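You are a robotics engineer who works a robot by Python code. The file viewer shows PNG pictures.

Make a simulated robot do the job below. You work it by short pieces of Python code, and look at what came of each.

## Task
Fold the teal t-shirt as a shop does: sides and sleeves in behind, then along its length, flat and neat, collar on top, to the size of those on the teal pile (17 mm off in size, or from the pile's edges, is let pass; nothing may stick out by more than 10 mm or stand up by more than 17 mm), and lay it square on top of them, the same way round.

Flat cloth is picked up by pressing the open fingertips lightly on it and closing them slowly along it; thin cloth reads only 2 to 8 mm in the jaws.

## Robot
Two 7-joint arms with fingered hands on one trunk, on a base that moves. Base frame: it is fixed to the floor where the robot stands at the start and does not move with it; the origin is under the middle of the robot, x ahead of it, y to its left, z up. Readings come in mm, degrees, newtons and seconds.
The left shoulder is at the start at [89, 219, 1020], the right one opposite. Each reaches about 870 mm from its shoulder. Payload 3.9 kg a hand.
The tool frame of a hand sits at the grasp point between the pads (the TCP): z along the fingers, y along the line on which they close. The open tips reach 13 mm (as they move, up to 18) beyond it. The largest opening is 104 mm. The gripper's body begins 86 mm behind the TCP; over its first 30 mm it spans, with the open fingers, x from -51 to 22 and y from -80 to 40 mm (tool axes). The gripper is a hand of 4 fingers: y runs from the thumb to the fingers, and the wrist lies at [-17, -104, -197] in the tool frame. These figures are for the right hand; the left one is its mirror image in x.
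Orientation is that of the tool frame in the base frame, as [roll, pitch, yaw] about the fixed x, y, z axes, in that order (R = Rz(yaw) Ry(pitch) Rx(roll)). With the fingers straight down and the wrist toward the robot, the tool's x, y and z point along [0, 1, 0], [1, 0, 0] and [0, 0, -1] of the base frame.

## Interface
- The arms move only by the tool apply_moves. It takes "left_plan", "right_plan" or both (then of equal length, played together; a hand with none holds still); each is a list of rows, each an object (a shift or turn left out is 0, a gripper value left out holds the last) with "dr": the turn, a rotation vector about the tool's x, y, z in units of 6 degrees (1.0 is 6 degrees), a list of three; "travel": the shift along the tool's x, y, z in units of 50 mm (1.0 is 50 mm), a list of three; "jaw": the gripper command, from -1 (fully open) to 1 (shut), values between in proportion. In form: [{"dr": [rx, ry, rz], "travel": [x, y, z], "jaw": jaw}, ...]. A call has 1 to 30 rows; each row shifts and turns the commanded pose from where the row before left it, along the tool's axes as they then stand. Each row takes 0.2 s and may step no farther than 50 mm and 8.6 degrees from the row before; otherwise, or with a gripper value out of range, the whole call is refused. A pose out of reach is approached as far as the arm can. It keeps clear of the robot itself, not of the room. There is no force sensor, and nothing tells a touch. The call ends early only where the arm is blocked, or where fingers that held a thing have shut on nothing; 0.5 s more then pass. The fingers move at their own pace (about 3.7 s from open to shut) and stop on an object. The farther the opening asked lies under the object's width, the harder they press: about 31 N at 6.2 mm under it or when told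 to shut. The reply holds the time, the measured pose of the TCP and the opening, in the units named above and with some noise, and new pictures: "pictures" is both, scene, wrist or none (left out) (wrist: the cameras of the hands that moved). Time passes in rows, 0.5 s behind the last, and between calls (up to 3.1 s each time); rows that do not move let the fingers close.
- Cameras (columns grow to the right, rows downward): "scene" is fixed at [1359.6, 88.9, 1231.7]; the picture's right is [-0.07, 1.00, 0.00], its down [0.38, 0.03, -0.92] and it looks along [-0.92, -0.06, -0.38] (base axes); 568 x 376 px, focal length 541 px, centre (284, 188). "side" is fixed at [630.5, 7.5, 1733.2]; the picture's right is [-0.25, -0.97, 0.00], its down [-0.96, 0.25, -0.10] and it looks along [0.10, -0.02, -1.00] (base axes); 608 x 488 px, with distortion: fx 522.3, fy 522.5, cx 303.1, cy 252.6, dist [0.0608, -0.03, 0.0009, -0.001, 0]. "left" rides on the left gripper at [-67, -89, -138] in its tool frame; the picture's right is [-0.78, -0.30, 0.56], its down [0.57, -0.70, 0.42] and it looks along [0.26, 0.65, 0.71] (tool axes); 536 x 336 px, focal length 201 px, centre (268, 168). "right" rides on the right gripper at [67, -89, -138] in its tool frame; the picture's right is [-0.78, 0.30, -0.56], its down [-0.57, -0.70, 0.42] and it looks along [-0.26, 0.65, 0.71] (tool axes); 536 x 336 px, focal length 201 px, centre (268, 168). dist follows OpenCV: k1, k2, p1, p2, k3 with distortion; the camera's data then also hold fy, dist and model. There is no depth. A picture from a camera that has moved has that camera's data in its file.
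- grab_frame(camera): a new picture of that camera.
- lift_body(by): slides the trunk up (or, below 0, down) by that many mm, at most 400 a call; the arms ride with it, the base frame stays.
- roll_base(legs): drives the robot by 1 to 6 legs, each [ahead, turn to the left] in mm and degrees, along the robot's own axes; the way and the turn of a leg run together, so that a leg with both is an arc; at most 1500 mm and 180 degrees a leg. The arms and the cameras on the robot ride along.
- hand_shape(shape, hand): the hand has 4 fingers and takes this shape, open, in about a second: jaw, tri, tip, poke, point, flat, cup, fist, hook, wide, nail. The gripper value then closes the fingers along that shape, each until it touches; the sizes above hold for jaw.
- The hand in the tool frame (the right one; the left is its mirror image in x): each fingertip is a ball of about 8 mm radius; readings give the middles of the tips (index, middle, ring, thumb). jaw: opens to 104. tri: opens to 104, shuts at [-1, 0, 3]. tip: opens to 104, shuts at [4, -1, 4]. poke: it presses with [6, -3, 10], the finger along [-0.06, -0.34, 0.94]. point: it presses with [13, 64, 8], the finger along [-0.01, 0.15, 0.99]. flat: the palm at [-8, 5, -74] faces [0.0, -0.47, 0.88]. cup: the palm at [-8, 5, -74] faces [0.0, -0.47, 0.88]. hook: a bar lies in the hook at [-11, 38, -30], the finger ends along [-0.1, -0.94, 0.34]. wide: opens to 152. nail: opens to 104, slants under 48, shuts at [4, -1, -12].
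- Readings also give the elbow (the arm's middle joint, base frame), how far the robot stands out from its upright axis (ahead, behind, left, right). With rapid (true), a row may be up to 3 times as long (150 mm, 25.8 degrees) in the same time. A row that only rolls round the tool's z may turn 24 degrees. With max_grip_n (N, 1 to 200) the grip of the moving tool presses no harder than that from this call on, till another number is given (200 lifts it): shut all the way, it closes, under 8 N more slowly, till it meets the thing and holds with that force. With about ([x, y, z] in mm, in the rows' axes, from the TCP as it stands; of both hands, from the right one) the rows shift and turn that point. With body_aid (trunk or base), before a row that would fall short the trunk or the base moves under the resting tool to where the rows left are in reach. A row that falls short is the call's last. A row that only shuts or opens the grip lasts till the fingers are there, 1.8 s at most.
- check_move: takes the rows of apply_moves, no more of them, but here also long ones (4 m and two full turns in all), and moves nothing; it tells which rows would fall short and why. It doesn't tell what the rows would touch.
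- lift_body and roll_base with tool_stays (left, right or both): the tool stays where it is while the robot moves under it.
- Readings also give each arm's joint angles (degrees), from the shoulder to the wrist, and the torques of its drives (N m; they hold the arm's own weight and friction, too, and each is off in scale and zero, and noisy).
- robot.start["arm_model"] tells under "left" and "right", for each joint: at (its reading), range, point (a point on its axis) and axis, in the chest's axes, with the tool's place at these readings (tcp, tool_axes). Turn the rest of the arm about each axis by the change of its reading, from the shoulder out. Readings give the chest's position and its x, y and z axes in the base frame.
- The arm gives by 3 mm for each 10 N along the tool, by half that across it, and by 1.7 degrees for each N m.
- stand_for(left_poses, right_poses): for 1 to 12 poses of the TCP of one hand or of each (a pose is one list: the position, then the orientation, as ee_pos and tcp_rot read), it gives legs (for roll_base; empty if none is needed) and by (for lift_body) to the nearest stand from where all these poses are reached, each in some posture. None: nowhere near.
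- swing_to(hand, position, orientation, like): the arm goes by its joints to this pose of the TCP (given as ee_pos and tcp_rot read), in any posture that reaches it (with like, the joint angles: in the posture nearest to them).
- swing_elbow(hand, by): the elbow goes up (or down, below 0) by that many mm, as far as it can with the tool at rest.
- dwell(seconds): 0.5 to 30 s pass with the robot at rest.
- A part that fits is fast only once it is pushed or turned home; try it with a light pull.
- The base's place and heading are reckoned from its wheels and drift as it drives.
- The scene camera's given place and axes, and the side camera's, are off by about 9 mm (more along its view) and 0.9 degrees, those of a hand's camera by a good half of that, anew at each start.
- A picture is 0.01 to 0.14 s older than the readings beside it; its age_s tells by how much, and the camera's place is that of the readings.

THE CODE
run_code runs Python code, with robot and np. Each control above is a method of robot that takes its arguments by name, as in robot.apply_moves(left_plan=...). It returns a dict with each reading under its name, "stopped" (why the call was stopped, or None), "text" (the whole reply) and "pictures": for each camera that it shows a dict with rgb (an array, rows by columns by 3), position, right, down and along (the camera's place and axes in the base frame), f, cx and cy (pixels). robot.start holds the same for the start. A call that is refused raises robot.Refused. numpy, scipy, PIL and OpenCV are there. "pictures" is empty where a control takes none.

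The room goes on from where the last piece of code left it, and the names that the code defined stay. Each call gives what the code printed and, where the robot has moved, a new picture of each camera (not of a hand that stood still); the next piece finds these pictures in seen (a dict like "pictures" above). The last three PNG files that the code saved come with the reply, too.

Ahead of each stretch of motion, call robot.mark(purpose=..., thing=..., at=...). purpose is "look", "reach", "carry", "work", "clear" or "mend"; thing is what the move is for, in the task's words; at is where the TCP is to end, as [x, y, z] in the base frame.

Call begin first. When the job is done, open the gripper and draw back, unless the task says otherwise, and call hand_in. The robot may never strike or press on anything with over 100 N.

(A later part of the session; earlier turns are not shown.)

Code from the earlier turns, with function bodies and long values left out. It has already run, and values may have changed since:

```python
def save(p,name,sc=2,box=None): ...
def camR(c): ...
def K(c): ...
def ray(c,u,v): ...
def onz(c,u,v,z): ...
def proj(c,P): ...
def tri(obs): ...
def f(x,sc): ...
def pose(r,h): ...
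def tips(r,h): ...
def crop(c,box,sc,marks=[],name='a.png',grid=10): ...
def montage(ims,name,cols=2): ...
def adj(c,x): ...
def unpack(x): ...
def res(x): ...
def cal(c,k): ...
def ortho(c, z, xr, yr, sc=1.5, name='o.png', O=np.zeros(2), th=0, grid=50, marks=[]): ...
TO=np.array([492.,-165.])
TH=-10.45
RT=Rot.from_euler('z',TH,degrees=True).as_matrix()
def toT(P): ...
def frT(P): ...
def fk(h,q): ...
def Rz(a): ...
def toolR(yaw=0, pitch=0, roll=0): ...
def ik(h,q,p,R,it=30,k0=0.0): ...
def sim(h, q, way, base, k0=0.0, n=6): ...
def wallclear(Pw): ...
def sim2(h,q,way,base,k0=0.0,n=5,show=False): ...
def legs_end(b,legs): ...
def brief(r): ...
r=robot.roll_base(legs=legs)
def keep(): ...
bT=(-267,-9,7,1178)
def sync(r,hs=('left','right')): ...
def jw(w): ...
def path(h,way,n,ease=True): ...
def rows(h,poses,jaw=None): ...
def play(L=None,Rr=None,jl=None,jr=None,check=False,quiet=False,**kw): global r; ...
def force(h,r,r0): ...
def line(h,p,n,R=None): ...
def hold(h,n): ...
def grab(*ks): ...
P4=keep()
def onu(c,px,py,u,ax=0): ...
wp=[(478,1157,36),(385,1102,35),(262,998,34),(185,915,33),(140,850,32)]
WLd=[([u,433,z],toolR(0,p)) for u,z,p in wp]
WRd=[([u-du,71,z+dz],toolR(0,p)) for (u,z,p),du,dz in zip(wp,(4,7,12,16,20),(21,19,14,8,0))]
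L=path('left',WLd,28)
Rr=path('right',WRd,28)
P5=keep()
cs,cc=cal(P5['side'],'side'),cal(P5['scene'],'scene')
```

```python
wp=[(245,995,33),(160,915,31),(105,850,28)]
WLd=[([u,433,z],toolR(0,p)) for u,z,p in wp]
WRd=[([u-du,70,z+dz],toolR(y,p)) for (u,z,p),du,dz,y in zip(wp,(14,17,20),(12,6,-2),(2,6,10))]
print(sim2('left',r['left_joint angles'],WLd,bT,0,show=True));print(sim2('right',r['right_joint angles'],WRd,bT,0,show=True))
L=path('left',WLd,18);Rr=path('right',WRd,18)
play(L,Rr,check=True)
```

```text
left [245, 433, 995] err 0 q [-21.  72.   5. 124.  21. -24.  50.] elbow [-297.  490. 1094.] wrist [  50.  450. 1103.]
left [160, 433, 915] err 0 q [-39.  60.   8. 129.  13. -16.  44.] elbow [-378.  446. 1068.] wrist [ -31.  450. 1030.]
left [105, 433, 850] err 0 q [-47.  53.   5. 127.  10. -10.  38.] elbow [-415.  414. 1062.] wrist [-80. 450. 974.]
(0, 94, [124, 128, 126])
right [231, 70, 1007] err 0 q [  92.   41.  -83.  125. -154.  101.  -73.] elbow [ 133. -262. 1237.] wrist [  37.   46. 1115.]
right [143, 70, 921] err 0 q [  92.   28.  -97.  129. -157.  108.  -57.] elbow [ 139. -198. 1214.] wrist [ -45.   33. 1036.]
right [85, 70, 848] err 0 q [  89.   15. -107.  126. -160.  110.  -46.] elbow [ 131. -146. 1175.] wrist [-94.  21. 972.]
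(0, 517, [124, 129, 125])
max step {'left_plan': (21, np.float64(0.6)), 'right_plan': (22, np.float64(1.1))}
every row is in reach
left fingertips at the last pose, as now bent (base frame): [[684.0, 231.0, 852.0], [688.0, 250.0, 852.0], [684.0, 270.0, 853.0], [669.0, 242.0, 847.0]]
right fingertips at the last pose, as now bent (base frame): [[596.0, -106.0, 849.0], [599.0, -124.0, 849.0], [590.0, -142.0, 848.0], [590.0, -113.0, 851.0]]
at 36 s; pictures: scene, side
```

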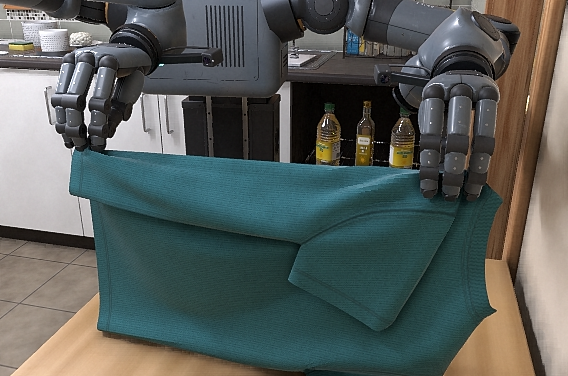

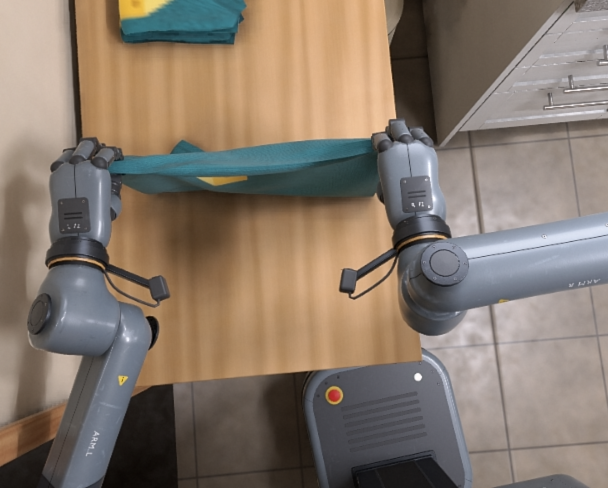

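```python
robot.mark(purpose='work',thing='teal t-shirt: lay it face down with the first side folded in',at=frT([105,433,850]).tolist())
play(L,Rr)
ps,pc,pl,pr=grab('side','scene','left','right')
ortho(cal(ps,'side'),830,(0,560),(0,560),2.2,'a.png',TO,TH,20); crop(pc,(60,180,520,376),3.5,[],'b.png',20)
```

```text
t 40.3 stopped None
left T [105.6 432.3 850.3] rot [151.8, 0.2, 79.7] w 3.2 elbow [-414.9  413.6 1061. ] q [-46.9, 52.7, 4.8, 126.8, 8.4, -9.4, 39.1]
right T [ 85.1  69.6 847.9] rot [151.9, 0.0, 89.5] w 0.7 elbow [  97.4  -70.6 1243.9] q [107.5, 3.7, -114.2, 122.3, -143.0, 101.2, -28.4]
base T [-267.6  -10.4] 7.049999999999999 chest [227.1, -125.0, 1177.8]
left err [ 0.6 -0.7  0.3] ang [-0.2 -0.1 -0.2] w 3.2 tq [-1.14, 6.99, 6.59, 5.07, -0.65, 1.06, -0.03]
right err [ 0.1 -0.4 -0.1] ang [-0.1 -0.   0. ] w 0.7 tq [8.29, 5.08, 3.27, 0.35, -0.37, 0.81, 0.21]
at 41 s; pictures: scene, right, left, side, a.png, b.png
```

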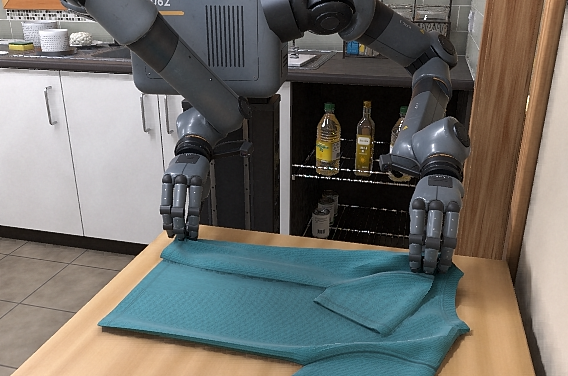

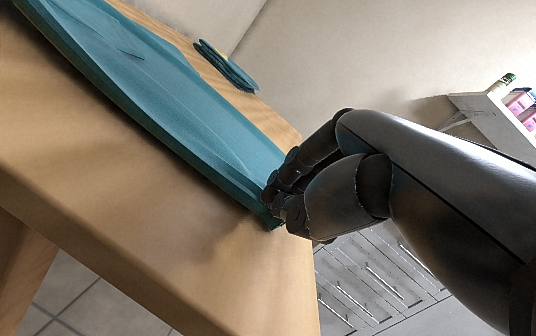

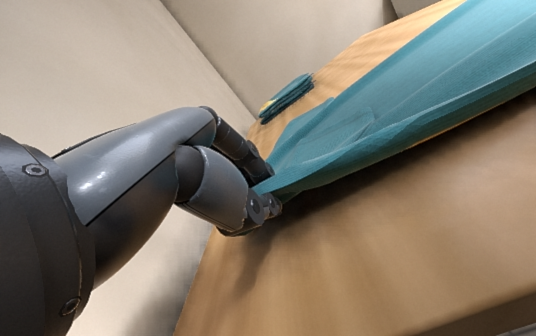

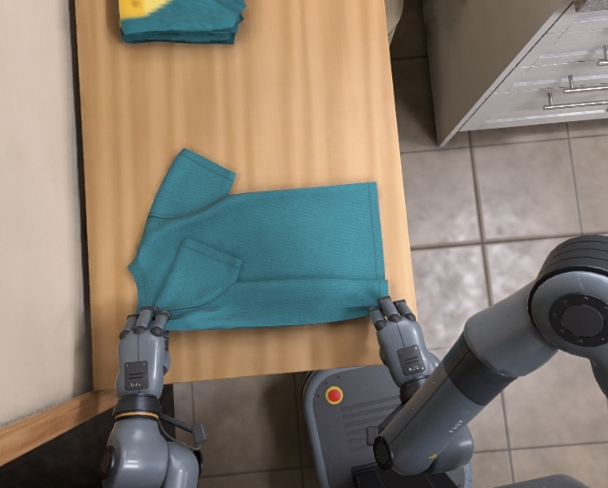

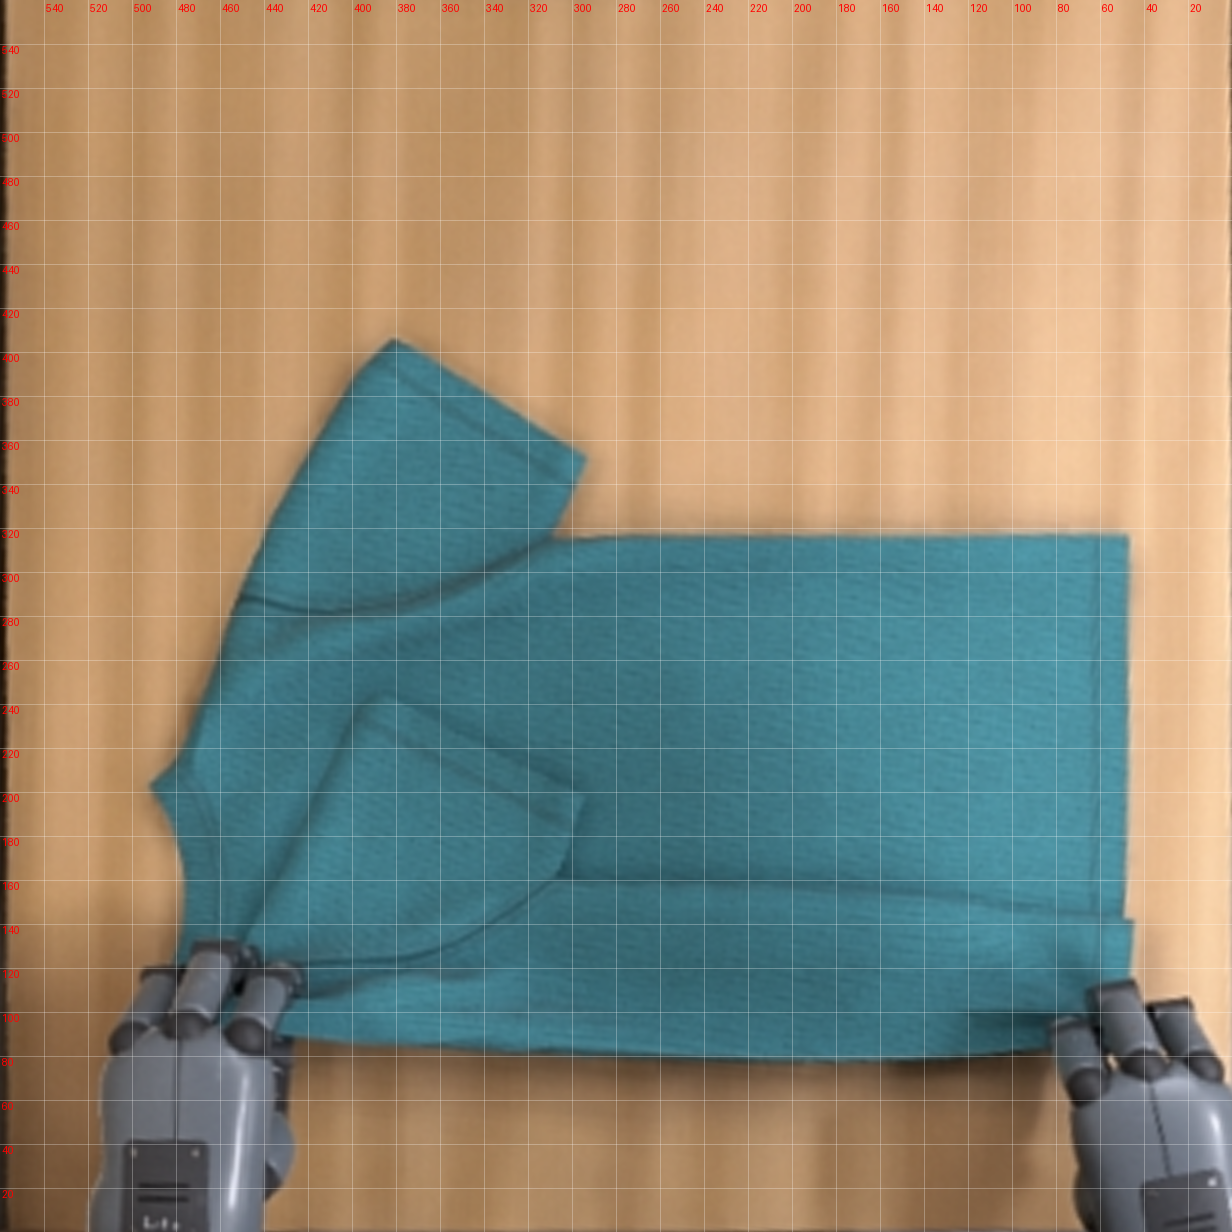

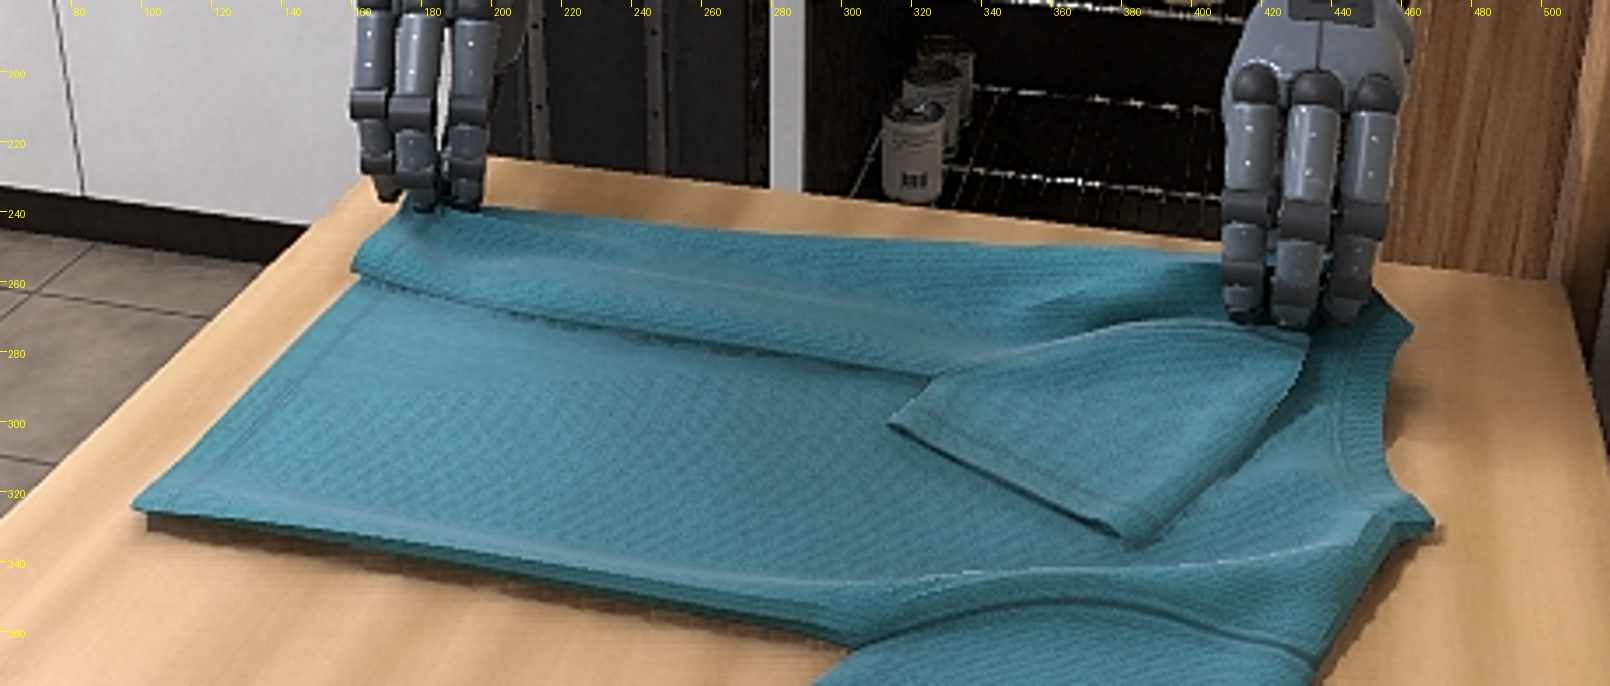

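```python
L=path('left',[([88,433,847],toolR(0,39))],5);Rr=path('right',[([66,70,843],toolR(12,37))],5)
play(L,Rr,check=True)
r_pre=r
play(L,Rr)
print(force('left',r,r_pre),force('right',r,r_pre))
ps,pc,pl,pr=grab('side','scene','left','right')
montage([crop(pl,(170,100,400,300),4,[],None),crop(pr,(150,100,380,300),4,[],None)],'a.png')
ortho(cal(ps,'side'),830,(0,450),(0,560),2.2,'b.png',TO,TH,20)
```

```text
max step {'left_plan': (4, np.float64(2.8)), 'right_plan': (5, np.float64(2.3))}
every row is in reach
left fingertips at the last pose, as now bent (base frame): [[667.0, 235.0, 851.0], [670.0, 253.0, 851.0], [667.0, 273.0, 851.0], [654.0, 245.0, 843.0]]
right fingertips at the last pose, as now bent (base frame): [[577.0, -102.0, 845.0], [580.0, -120.0, 846.0], [572.0, -139.0, 843.0], [571.0, -110.0, 846.0]]
t 42.2 stopped None
left T [ 88.1 433.  847.1] rot [141.1, 0.1, 79.7] w 2.9 elbow [-440.   363.2 1031. ] q [-49.1, 40.5, 4.7, 123.6, 4.1, 4.8, 32.5]
right T [ 66.4  69.6 843.2] rot [142.9, -0.1, 91.6] w 0.7 elbow [  90.1  -51.5 1196.9] q [100.8, -3.1, -116.7, 121.0, -151.0, 115.1, -27.5]
base T [-267.6  -10.4] 7.049999999999999 chest [227.3, -125.0, 1176.6]
left err [ 0.1 -0.   0.1] ang [ 0.1  0.  -0.2] w 2.9 tq [-2.02, 6.81, 5.58, 6.47, -0.41, 1.05, 0.05]
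right err [ 0.4 -0.4  0.2] ang [-0.1  0.1  0. ] w 0.7 tq [7.4, 3.46, 3.39, 1.15, -0.19, 0.97, 0.21]
[-3.7 -2.6  1. ] [-3.6 -0.7  1.3]
at 42 s; pictures: scene, right, left, side, a.png, b.png
```

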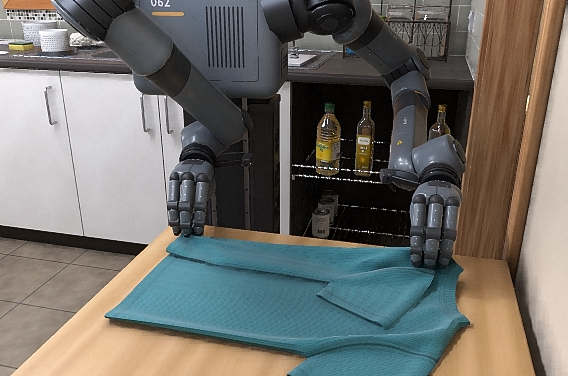

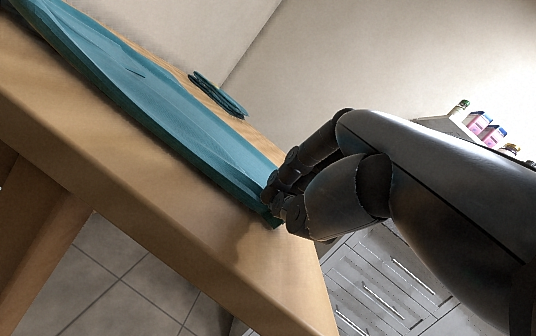

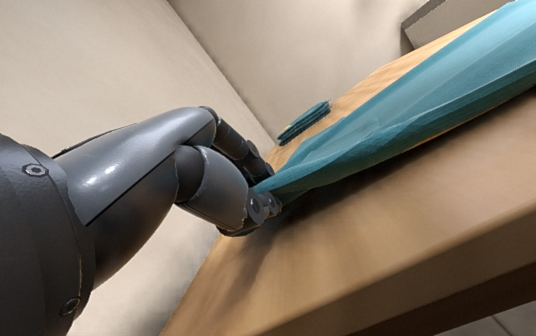

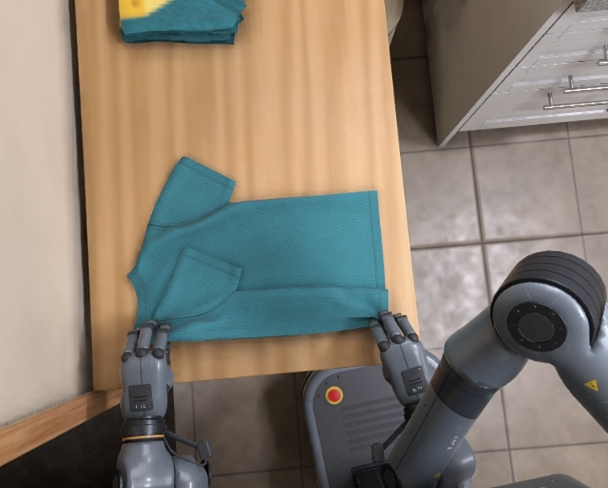

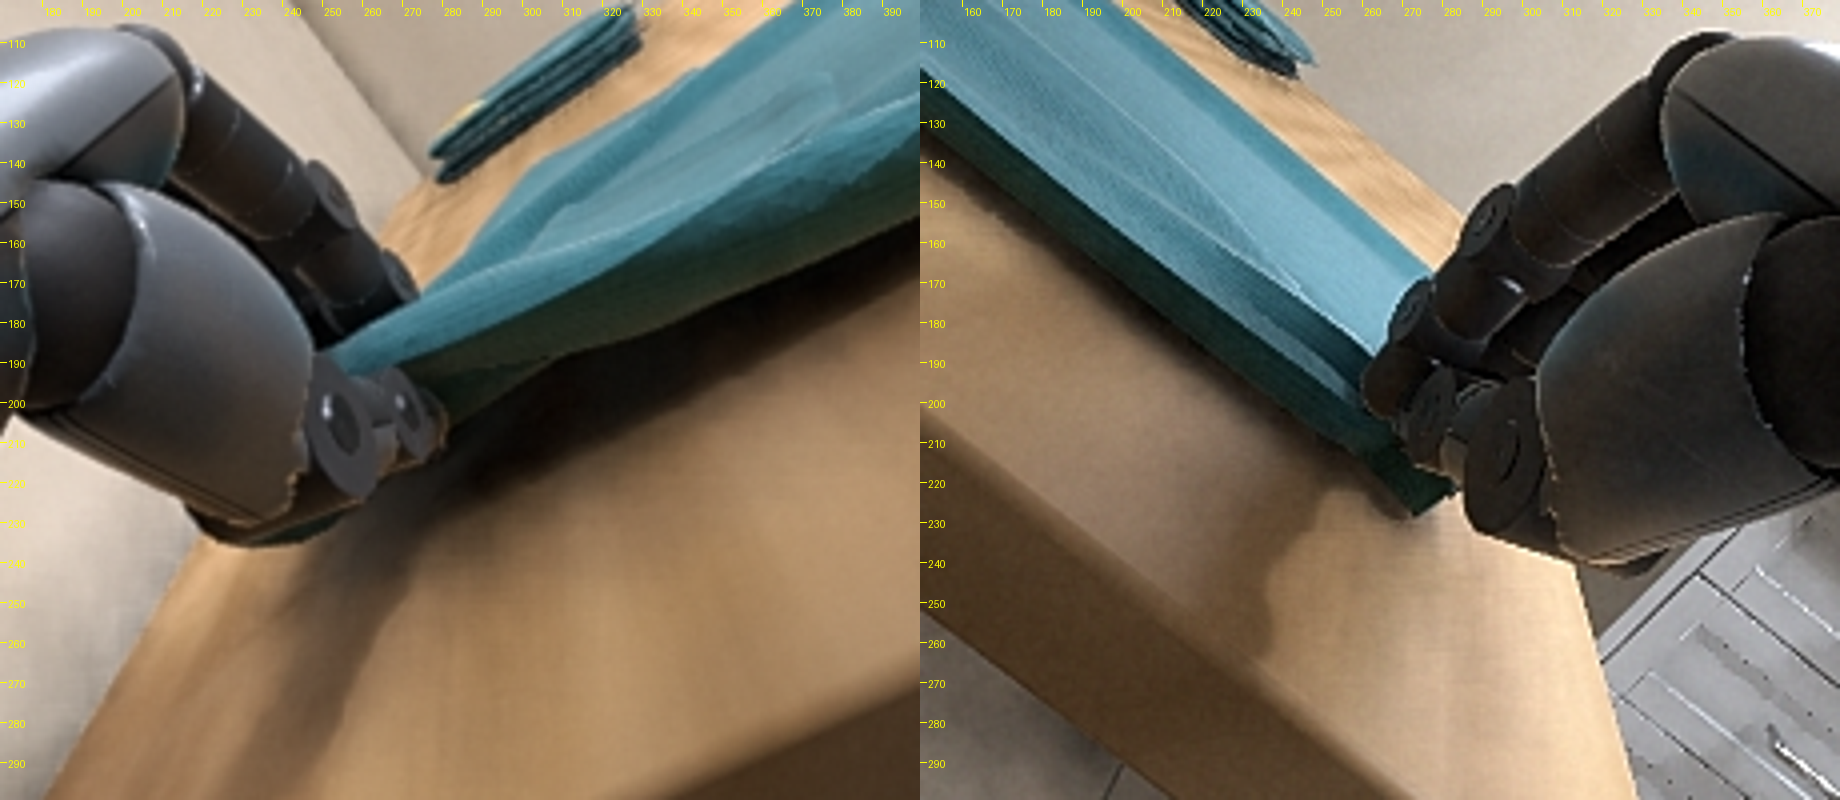

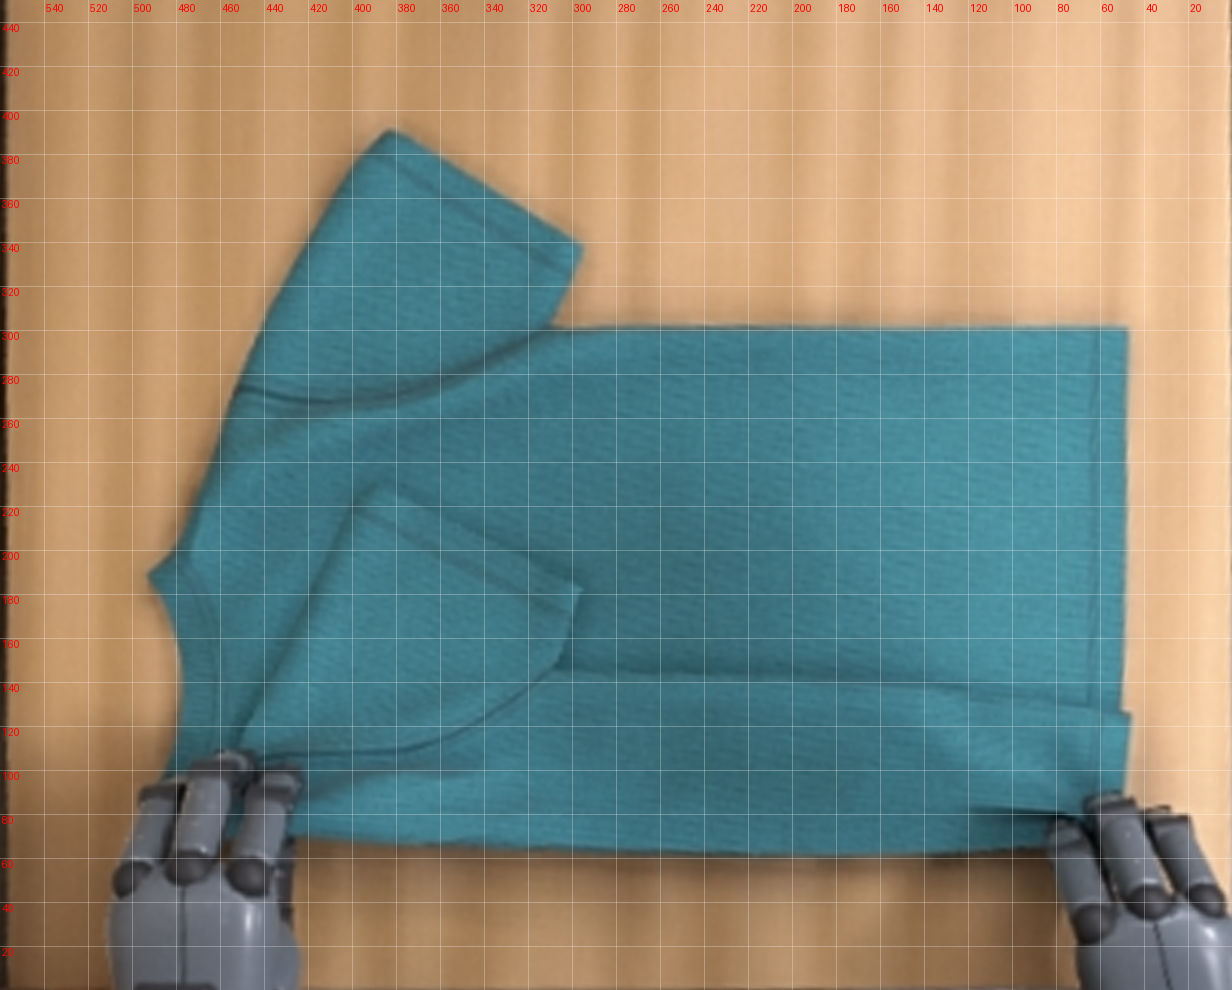

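```python
robot.mark(purpose='clear',thing='teal t-shirt',at=frT([55,433,900]).tolist())
L=path('left',[([86,433,850],toolR(0,37),.35),([58,433,856],toolR(0,30),.65),([52,433,900],toolR(0,20),1)],12,ease=False)
Rr=path('right',[([65,70,848],toolR(12,34),.35),([45,70,860],toolR(12,26),.65),([45,70,900],toolR(12,16),1)],12,ease=False)
play(L,Rr,check=True)
play(L,Rr,jw(30),jw(30))
ps,pc,pl,pr=grab('side','scene','left','right')
ortho(cal(ps,'side'),830,(0,450),(0,560),2.2,'a.png',TO,TH,20); crop(pc,(60,180,520,376),3.5,[],'b.png',20)
```

```text
max step {'left_plan': (15, np.float64(2.4)), 'right_plan': (12, np.float64(2.4))}
right hand would fall short: row 5, 6, 7, 8, 9, 10, 11, 12 (row 5: the arm would meet the robot's body; short by 4.0 mm and 2.0 degrees; the last pose is in reach with the trunk moved by 100.0 mm; with body_aid the robot looks for a place from which the rows are in reach)
left fingertips at the last pose, as now bent (base frame): [[632.0, 241.0, 901.0], [636.0, 260.0, 901.0], [632.0, 280.0, 902.0], [617.0, 252.0, 898.0]]
right fingertips at the last pose, as now bent (base frame): [[556.0, -98.0, 899.0], [560.0, -116.0, 899.0], [552.0, -135.0, 900.0], [551.0, -106.0, 903.0]]
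t 43.7 stopped None
left T [ 83.  432.7 850.7] rot [144.4, -0.2, 79.7] w 30.6 elbow [-442.   373.3 1045.9] q [-50.9, 43.5, 5.7, 125.9, 4.7, 1.2, 34.4]
right T [ 66.1  69.5 846.1] rot [144.7, -0.1, 91.5] w 31.0 elbow [  97.   -62.4 1199.1] q [100.1, -0.5, -115.2, 122.3, -151.7, 114.2, -29.8]
base T [-267.6  -10.4] 7.049999999999999 chest [227.1, -125.3, 1177.1]
left err [ 31.   -0.3 -49.3] ang [-15.6   0.2  -0. ] w 30.6 tq [-2.29, 5.96, 5.57, 6.05, -0.57, 1.18, 0.01]
right err [ 21.1  -0.5 -53.9] ang [-19.3   0.1   0.1] w 31.0 tq [6.78, 3.14, 3.5, 1.74, 0.03, 0.0, 0.1]
at 44 s; pictures: scene, right, left, side, a.png, b.png
```

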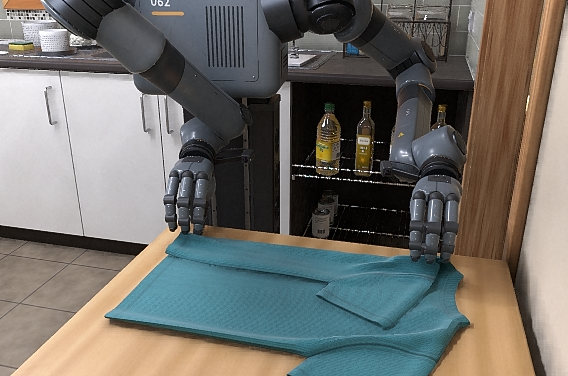

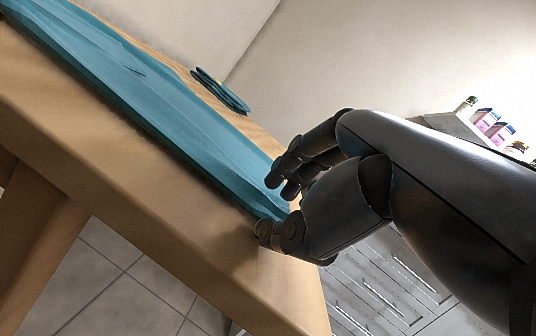

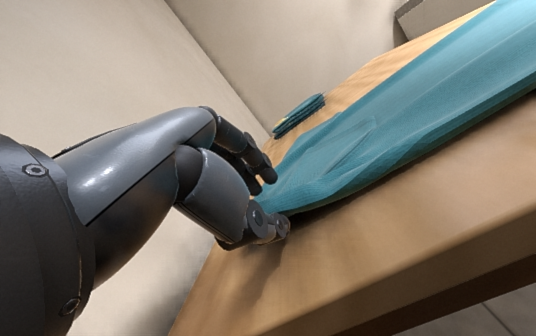

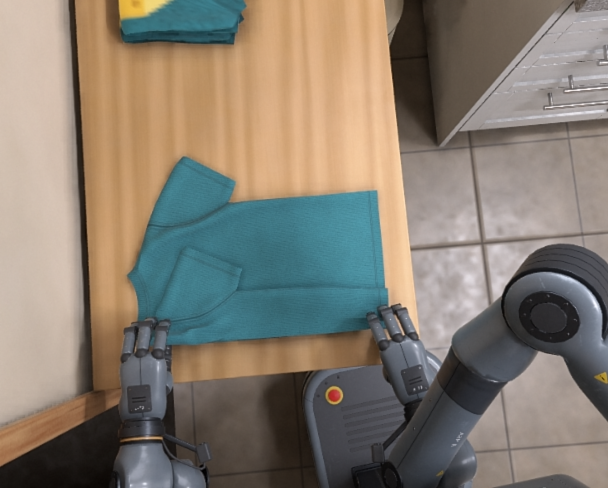

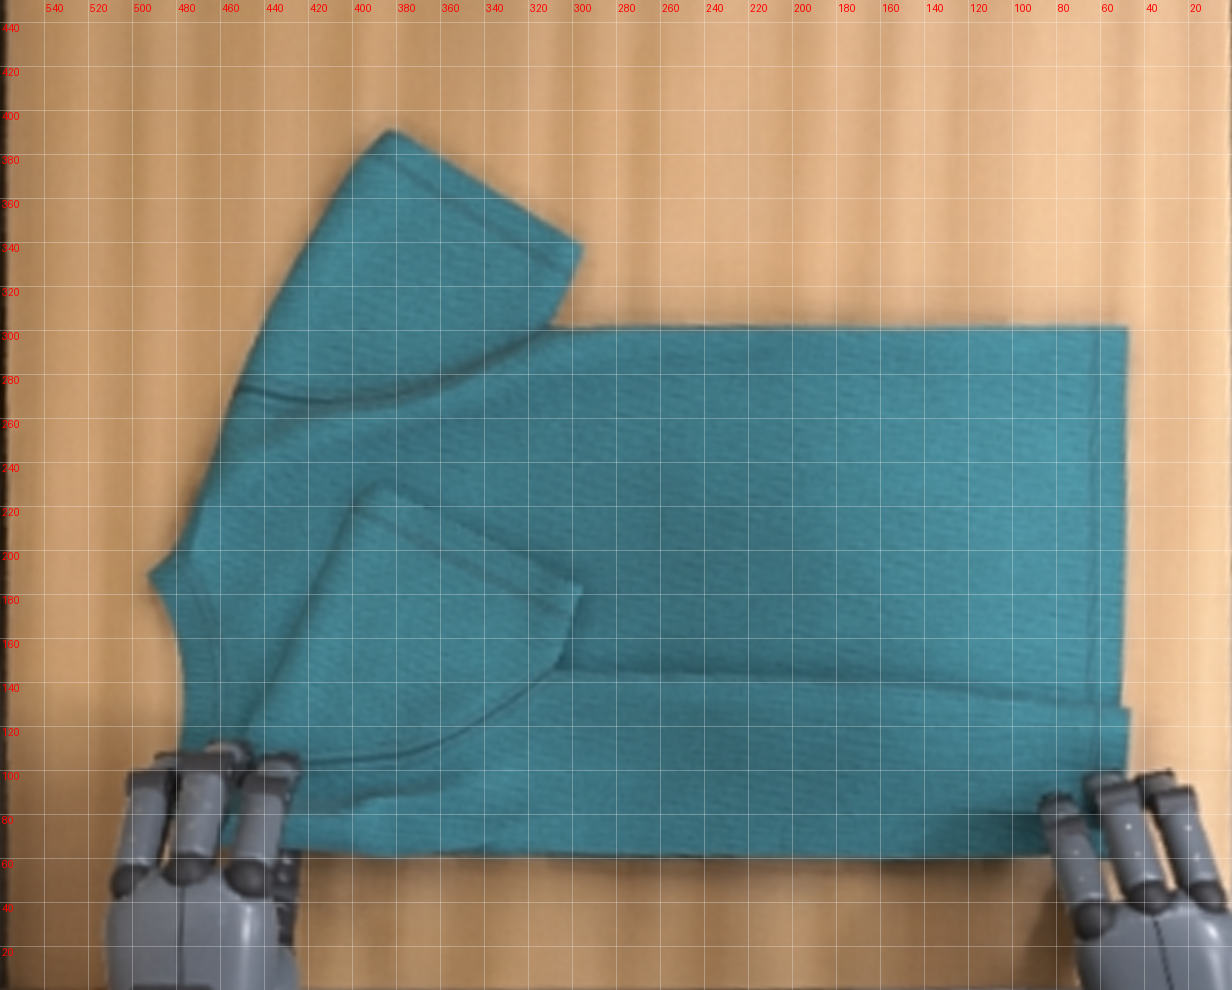

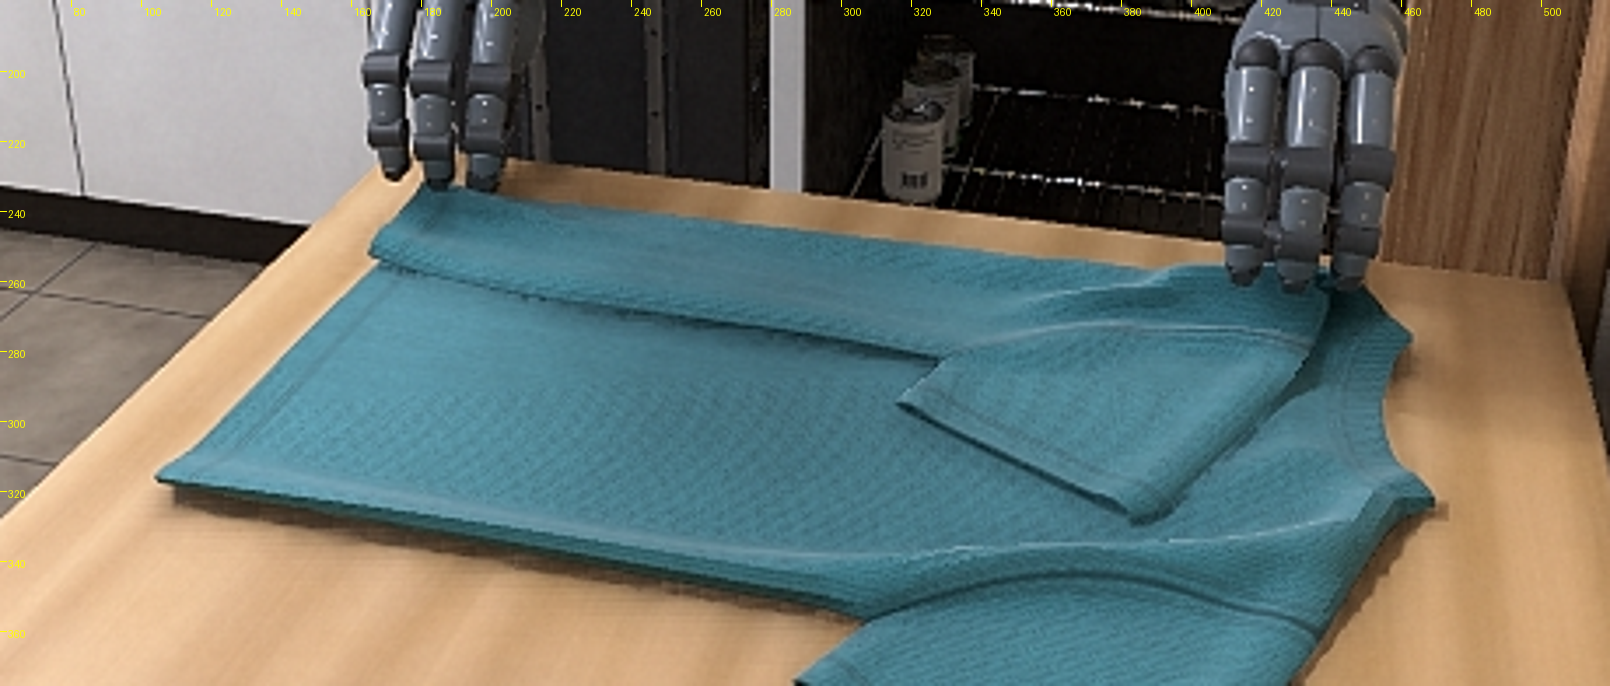

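```python
sync(r)
def safe(L=None,Rr=None,jl=None,jr=None,**kw):
    a={}
    if L is not None: a['left_plan']=rows('left',L,jl)
    if Rr is not None: a['right_plan']=rows('right',Rr,jr)
    t=robot.check_move(**a)['text']
    if not t.startswith('every row'):
        print('NOT MOVED:',t); return None
    return play(L,Rr,jl,jr,**kw)
L=path('left',[([58,433,856],toolR(0,29),.4),([58,432,895],toolR(0,20),.7),([90,425,930],toolR(0,12),1)],9)
Rr=path('right',[([68,70,868],toolR(11,27),.4),([85,70,905],toolR(9,18),.7),([110,70,930],toolR(6,12),1)],9)
safe(L,Rr)
ps,pc,pl,pr=grab('side','scene','left','right')
ortho(cal(ps,'side'),830,(0,450),(0,560),2.2,'a.png',TO,TH,20); save(pl,'b.png',3); save(pr,'c.png',3)
```

```text
NOT MOVED: right hand would fall short: row 2, 3, 4, 5, 6, 7, 8, 9 (row 2: the arm would meet the robot's body; short by 4.0 mm and 2.0 degrees; another posture of the arm reaches the last pose; with body_aid the robot looks for a place from which the rows are in reach)
left fingertips at the last pose, as now bent (base frame): [[679.0, 224.0, 932.0], [682.0, 244.0, 931.0], [686.0, 263.0, 935.0], [635.0, 241.0, 923.0]]
right fingertips at the last pose, as now bent (base frame): [[636.0, -109.0, 930.0], [635.0, -129.0, 930.0], [632.0, -149.0, 934.0], [592.0, -115.0, 923.0]]
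at 44 s; pictures: scene, side, a.png, b.png, c.png
```

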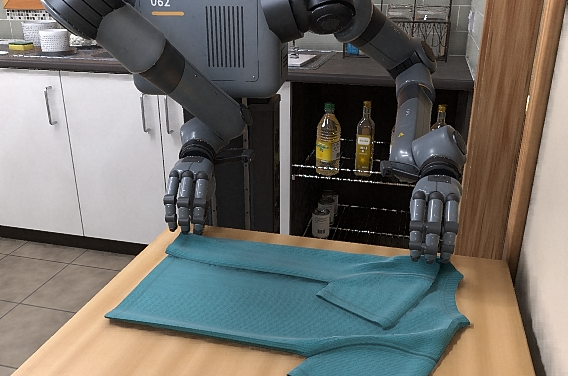

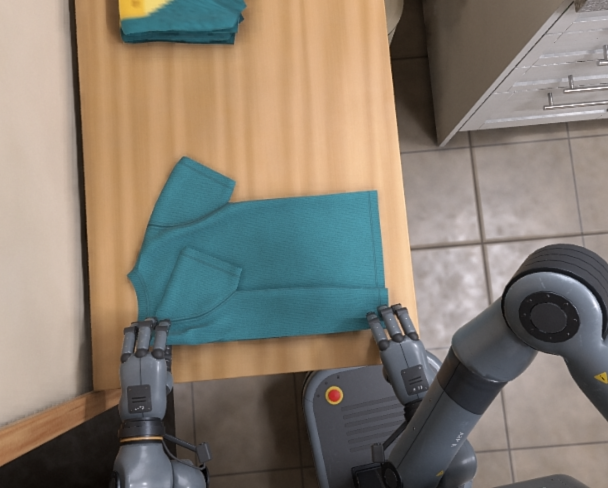

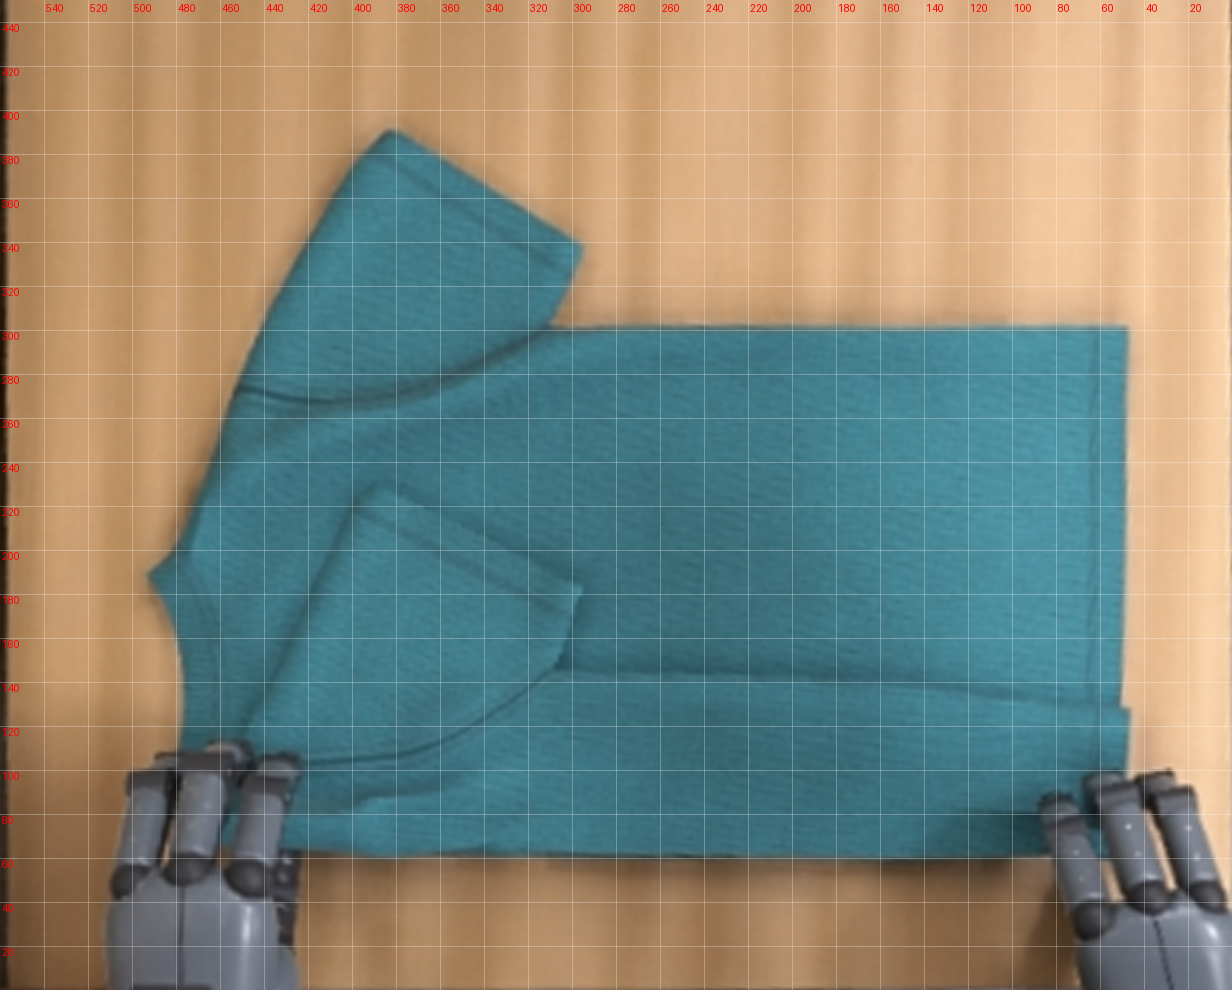

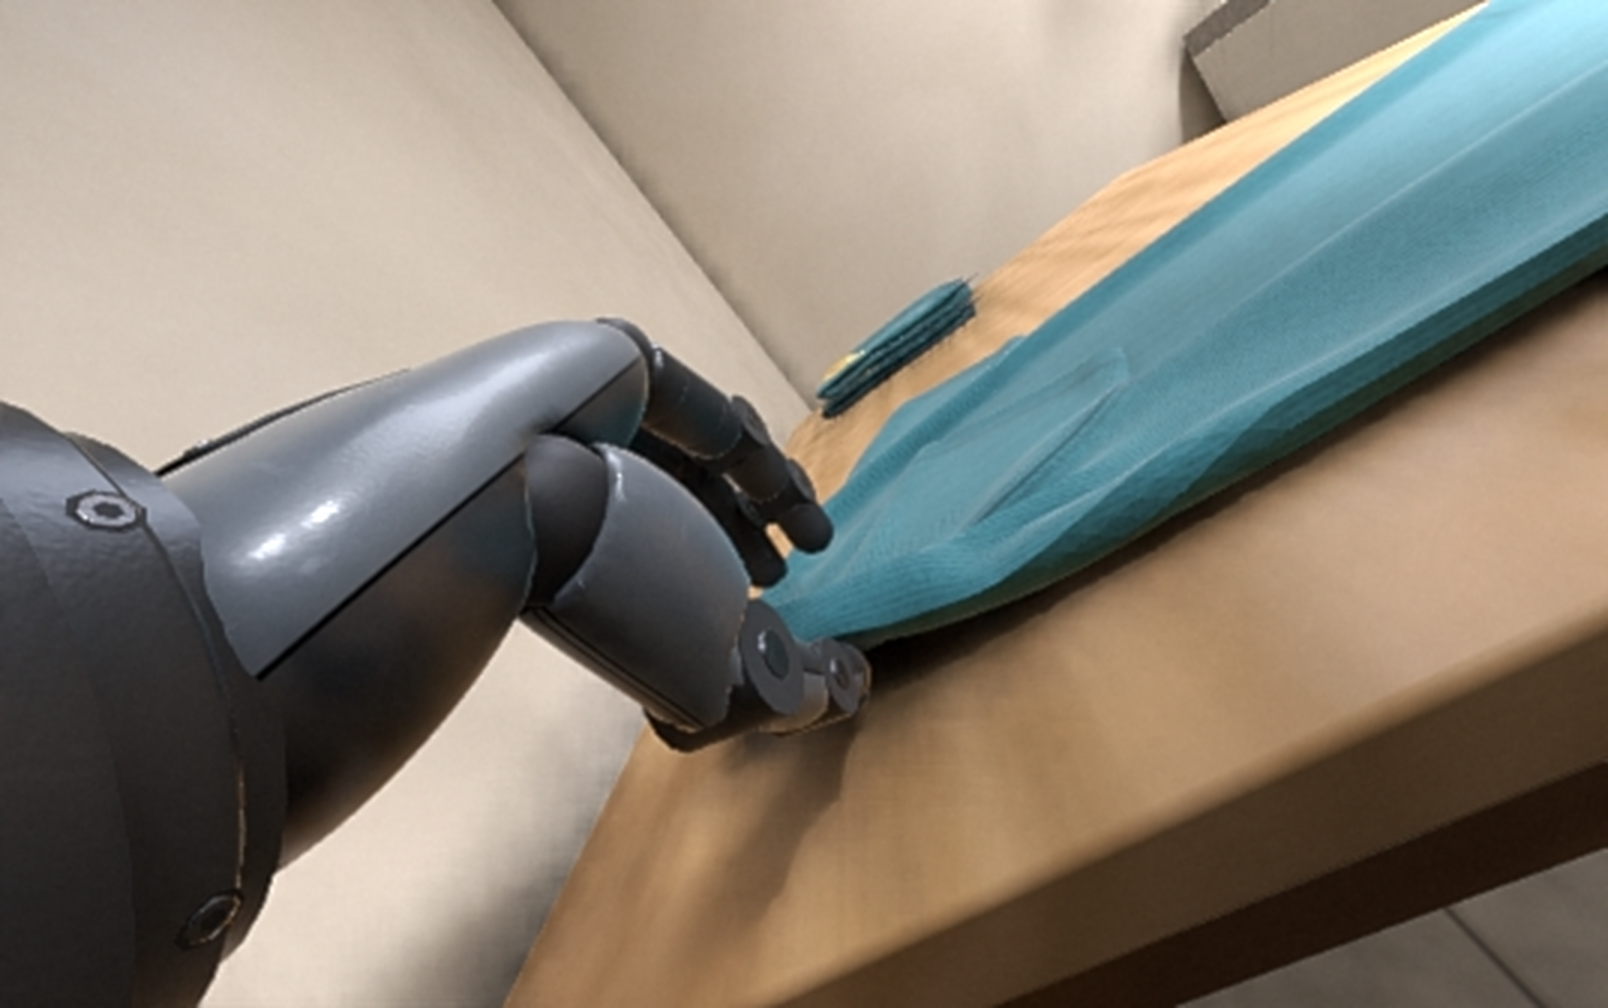

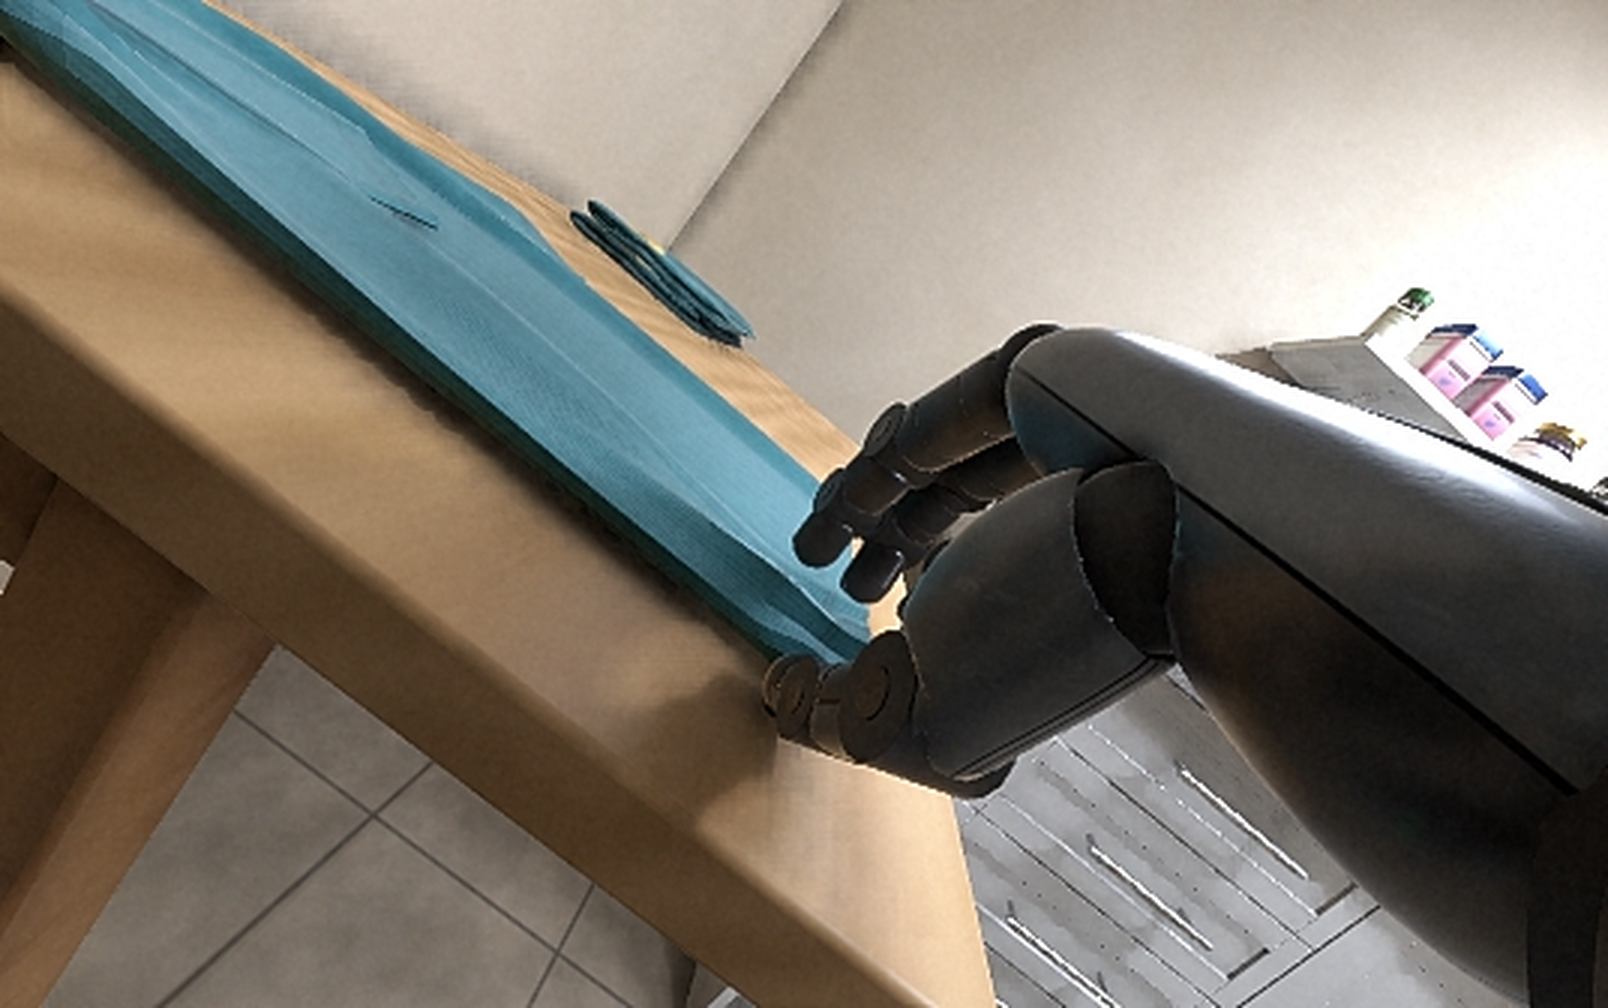

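```python
opts={'a':[([67,45,856],toolR(16,33),.35),([80,25,885],toolR(20,27),.7),([120,20,925],toolR(18,15),1)],
'b':[([72,60,858],toolR(12,35),.3),([90,50,885],toolR(12,32),.6),([150,50,925],toolR(8,18),1)],
'c':[([68,55,856],toolR(20,35),.3),([85,40,885],toolR(25,32),.6),([150,40,925],toolR(12,18),1)]}
for k,w in opts.items():
    print(k,robot.check_move(right_plan=rows('right',path('right',w,9)))['text'].split('\n')[0])
```

```text
a right hand would fall short: row 1, 2, 3, 4, 5, 6, 7, 8, 9 (row 1: the arm would meet the robot's body; short by 5.0 mm and 1.0 degrees; another posture of the arm reaches the last pose; with body_aid the robot looks for a place from which the rows are in reach)
b right hand would fall short: row 2, 3, 4, 5, 6 (row 2: the arm would meet the robot's body; short by 5.0 mm and 0.0 degrees; another posture of the arm reaches the last pose; with body_aid the robot looks for a place from which the rows are in reach)
c right hand would fall short: row 2, 3, 4, 5 (row 2: the arm would meet the robot's body; short by 6.0 mm and 3.0 degrees; another posture of the arm reaches the last pose; with body_aid the robot looks for a place from which the rows are in reach)
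at 44 s; pictures: scene, side
```

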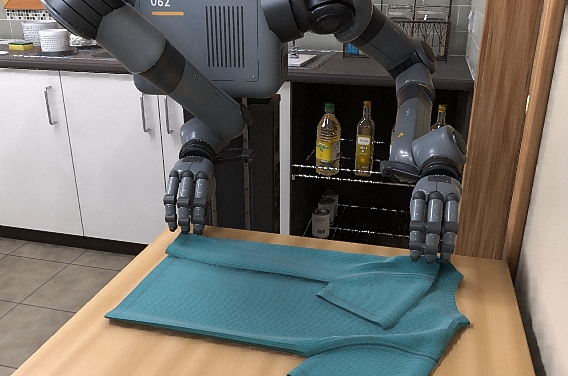

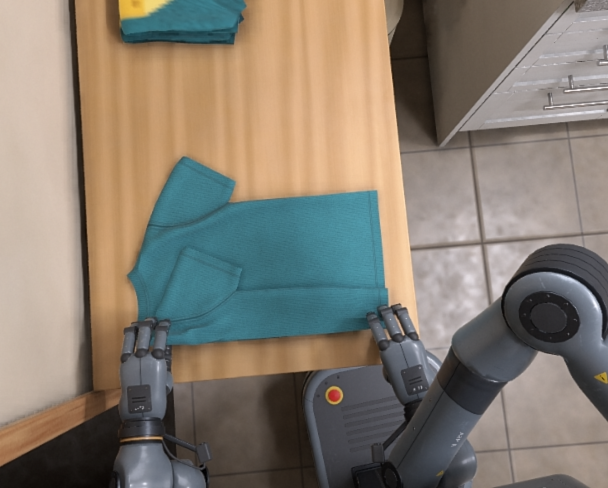

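```python
safe(path('left',[([56,433,855],toolR(0,31))],4),None,quiet=True)
r=robot.lift_body(by=70); brief(r); sync(r)
ps,pc,pl,pr=grab('side','scene','left','right')
ortho(cal(ps,'side'),832,(0,450),(0,560),2.2,'a.png',TO,TH,20); save(pl,'b.png',3); save(pr,'c.png',3)
```

```text
left err [-0.4  0.4  0.2] ang [ 0.1 -0.2  0. ] w 30.6 tq [-2.49, 5.57, 5.68, 5.26, -0.62, 1.14, -0.03]
t 46.4 stopped None
left T [ 55.9 433.3 925.4] rot [149.1, 0.2, 79.4] w 30.6 elbow [-456.9  382.4 1154. ] q [-58.2, 48.1, 9.2, 129.6, 6.7, -0.1, 36.9]
right T [ 65.3  69.5 914.8] rot [144.8, 0.0, 91.5] w 30.2 elbow [  97.1  -63.4 1268.1] q [99.8, -0.6, -115.3, 122.2, -151.9, 114.2, -29.9]
base T [-267.6  -10.4] 7.049999999999999 chest [227.2, -125.1, 1247.6]
at 46 s; pictures: scene, right, left, side, a.png, b.png, c.png
```

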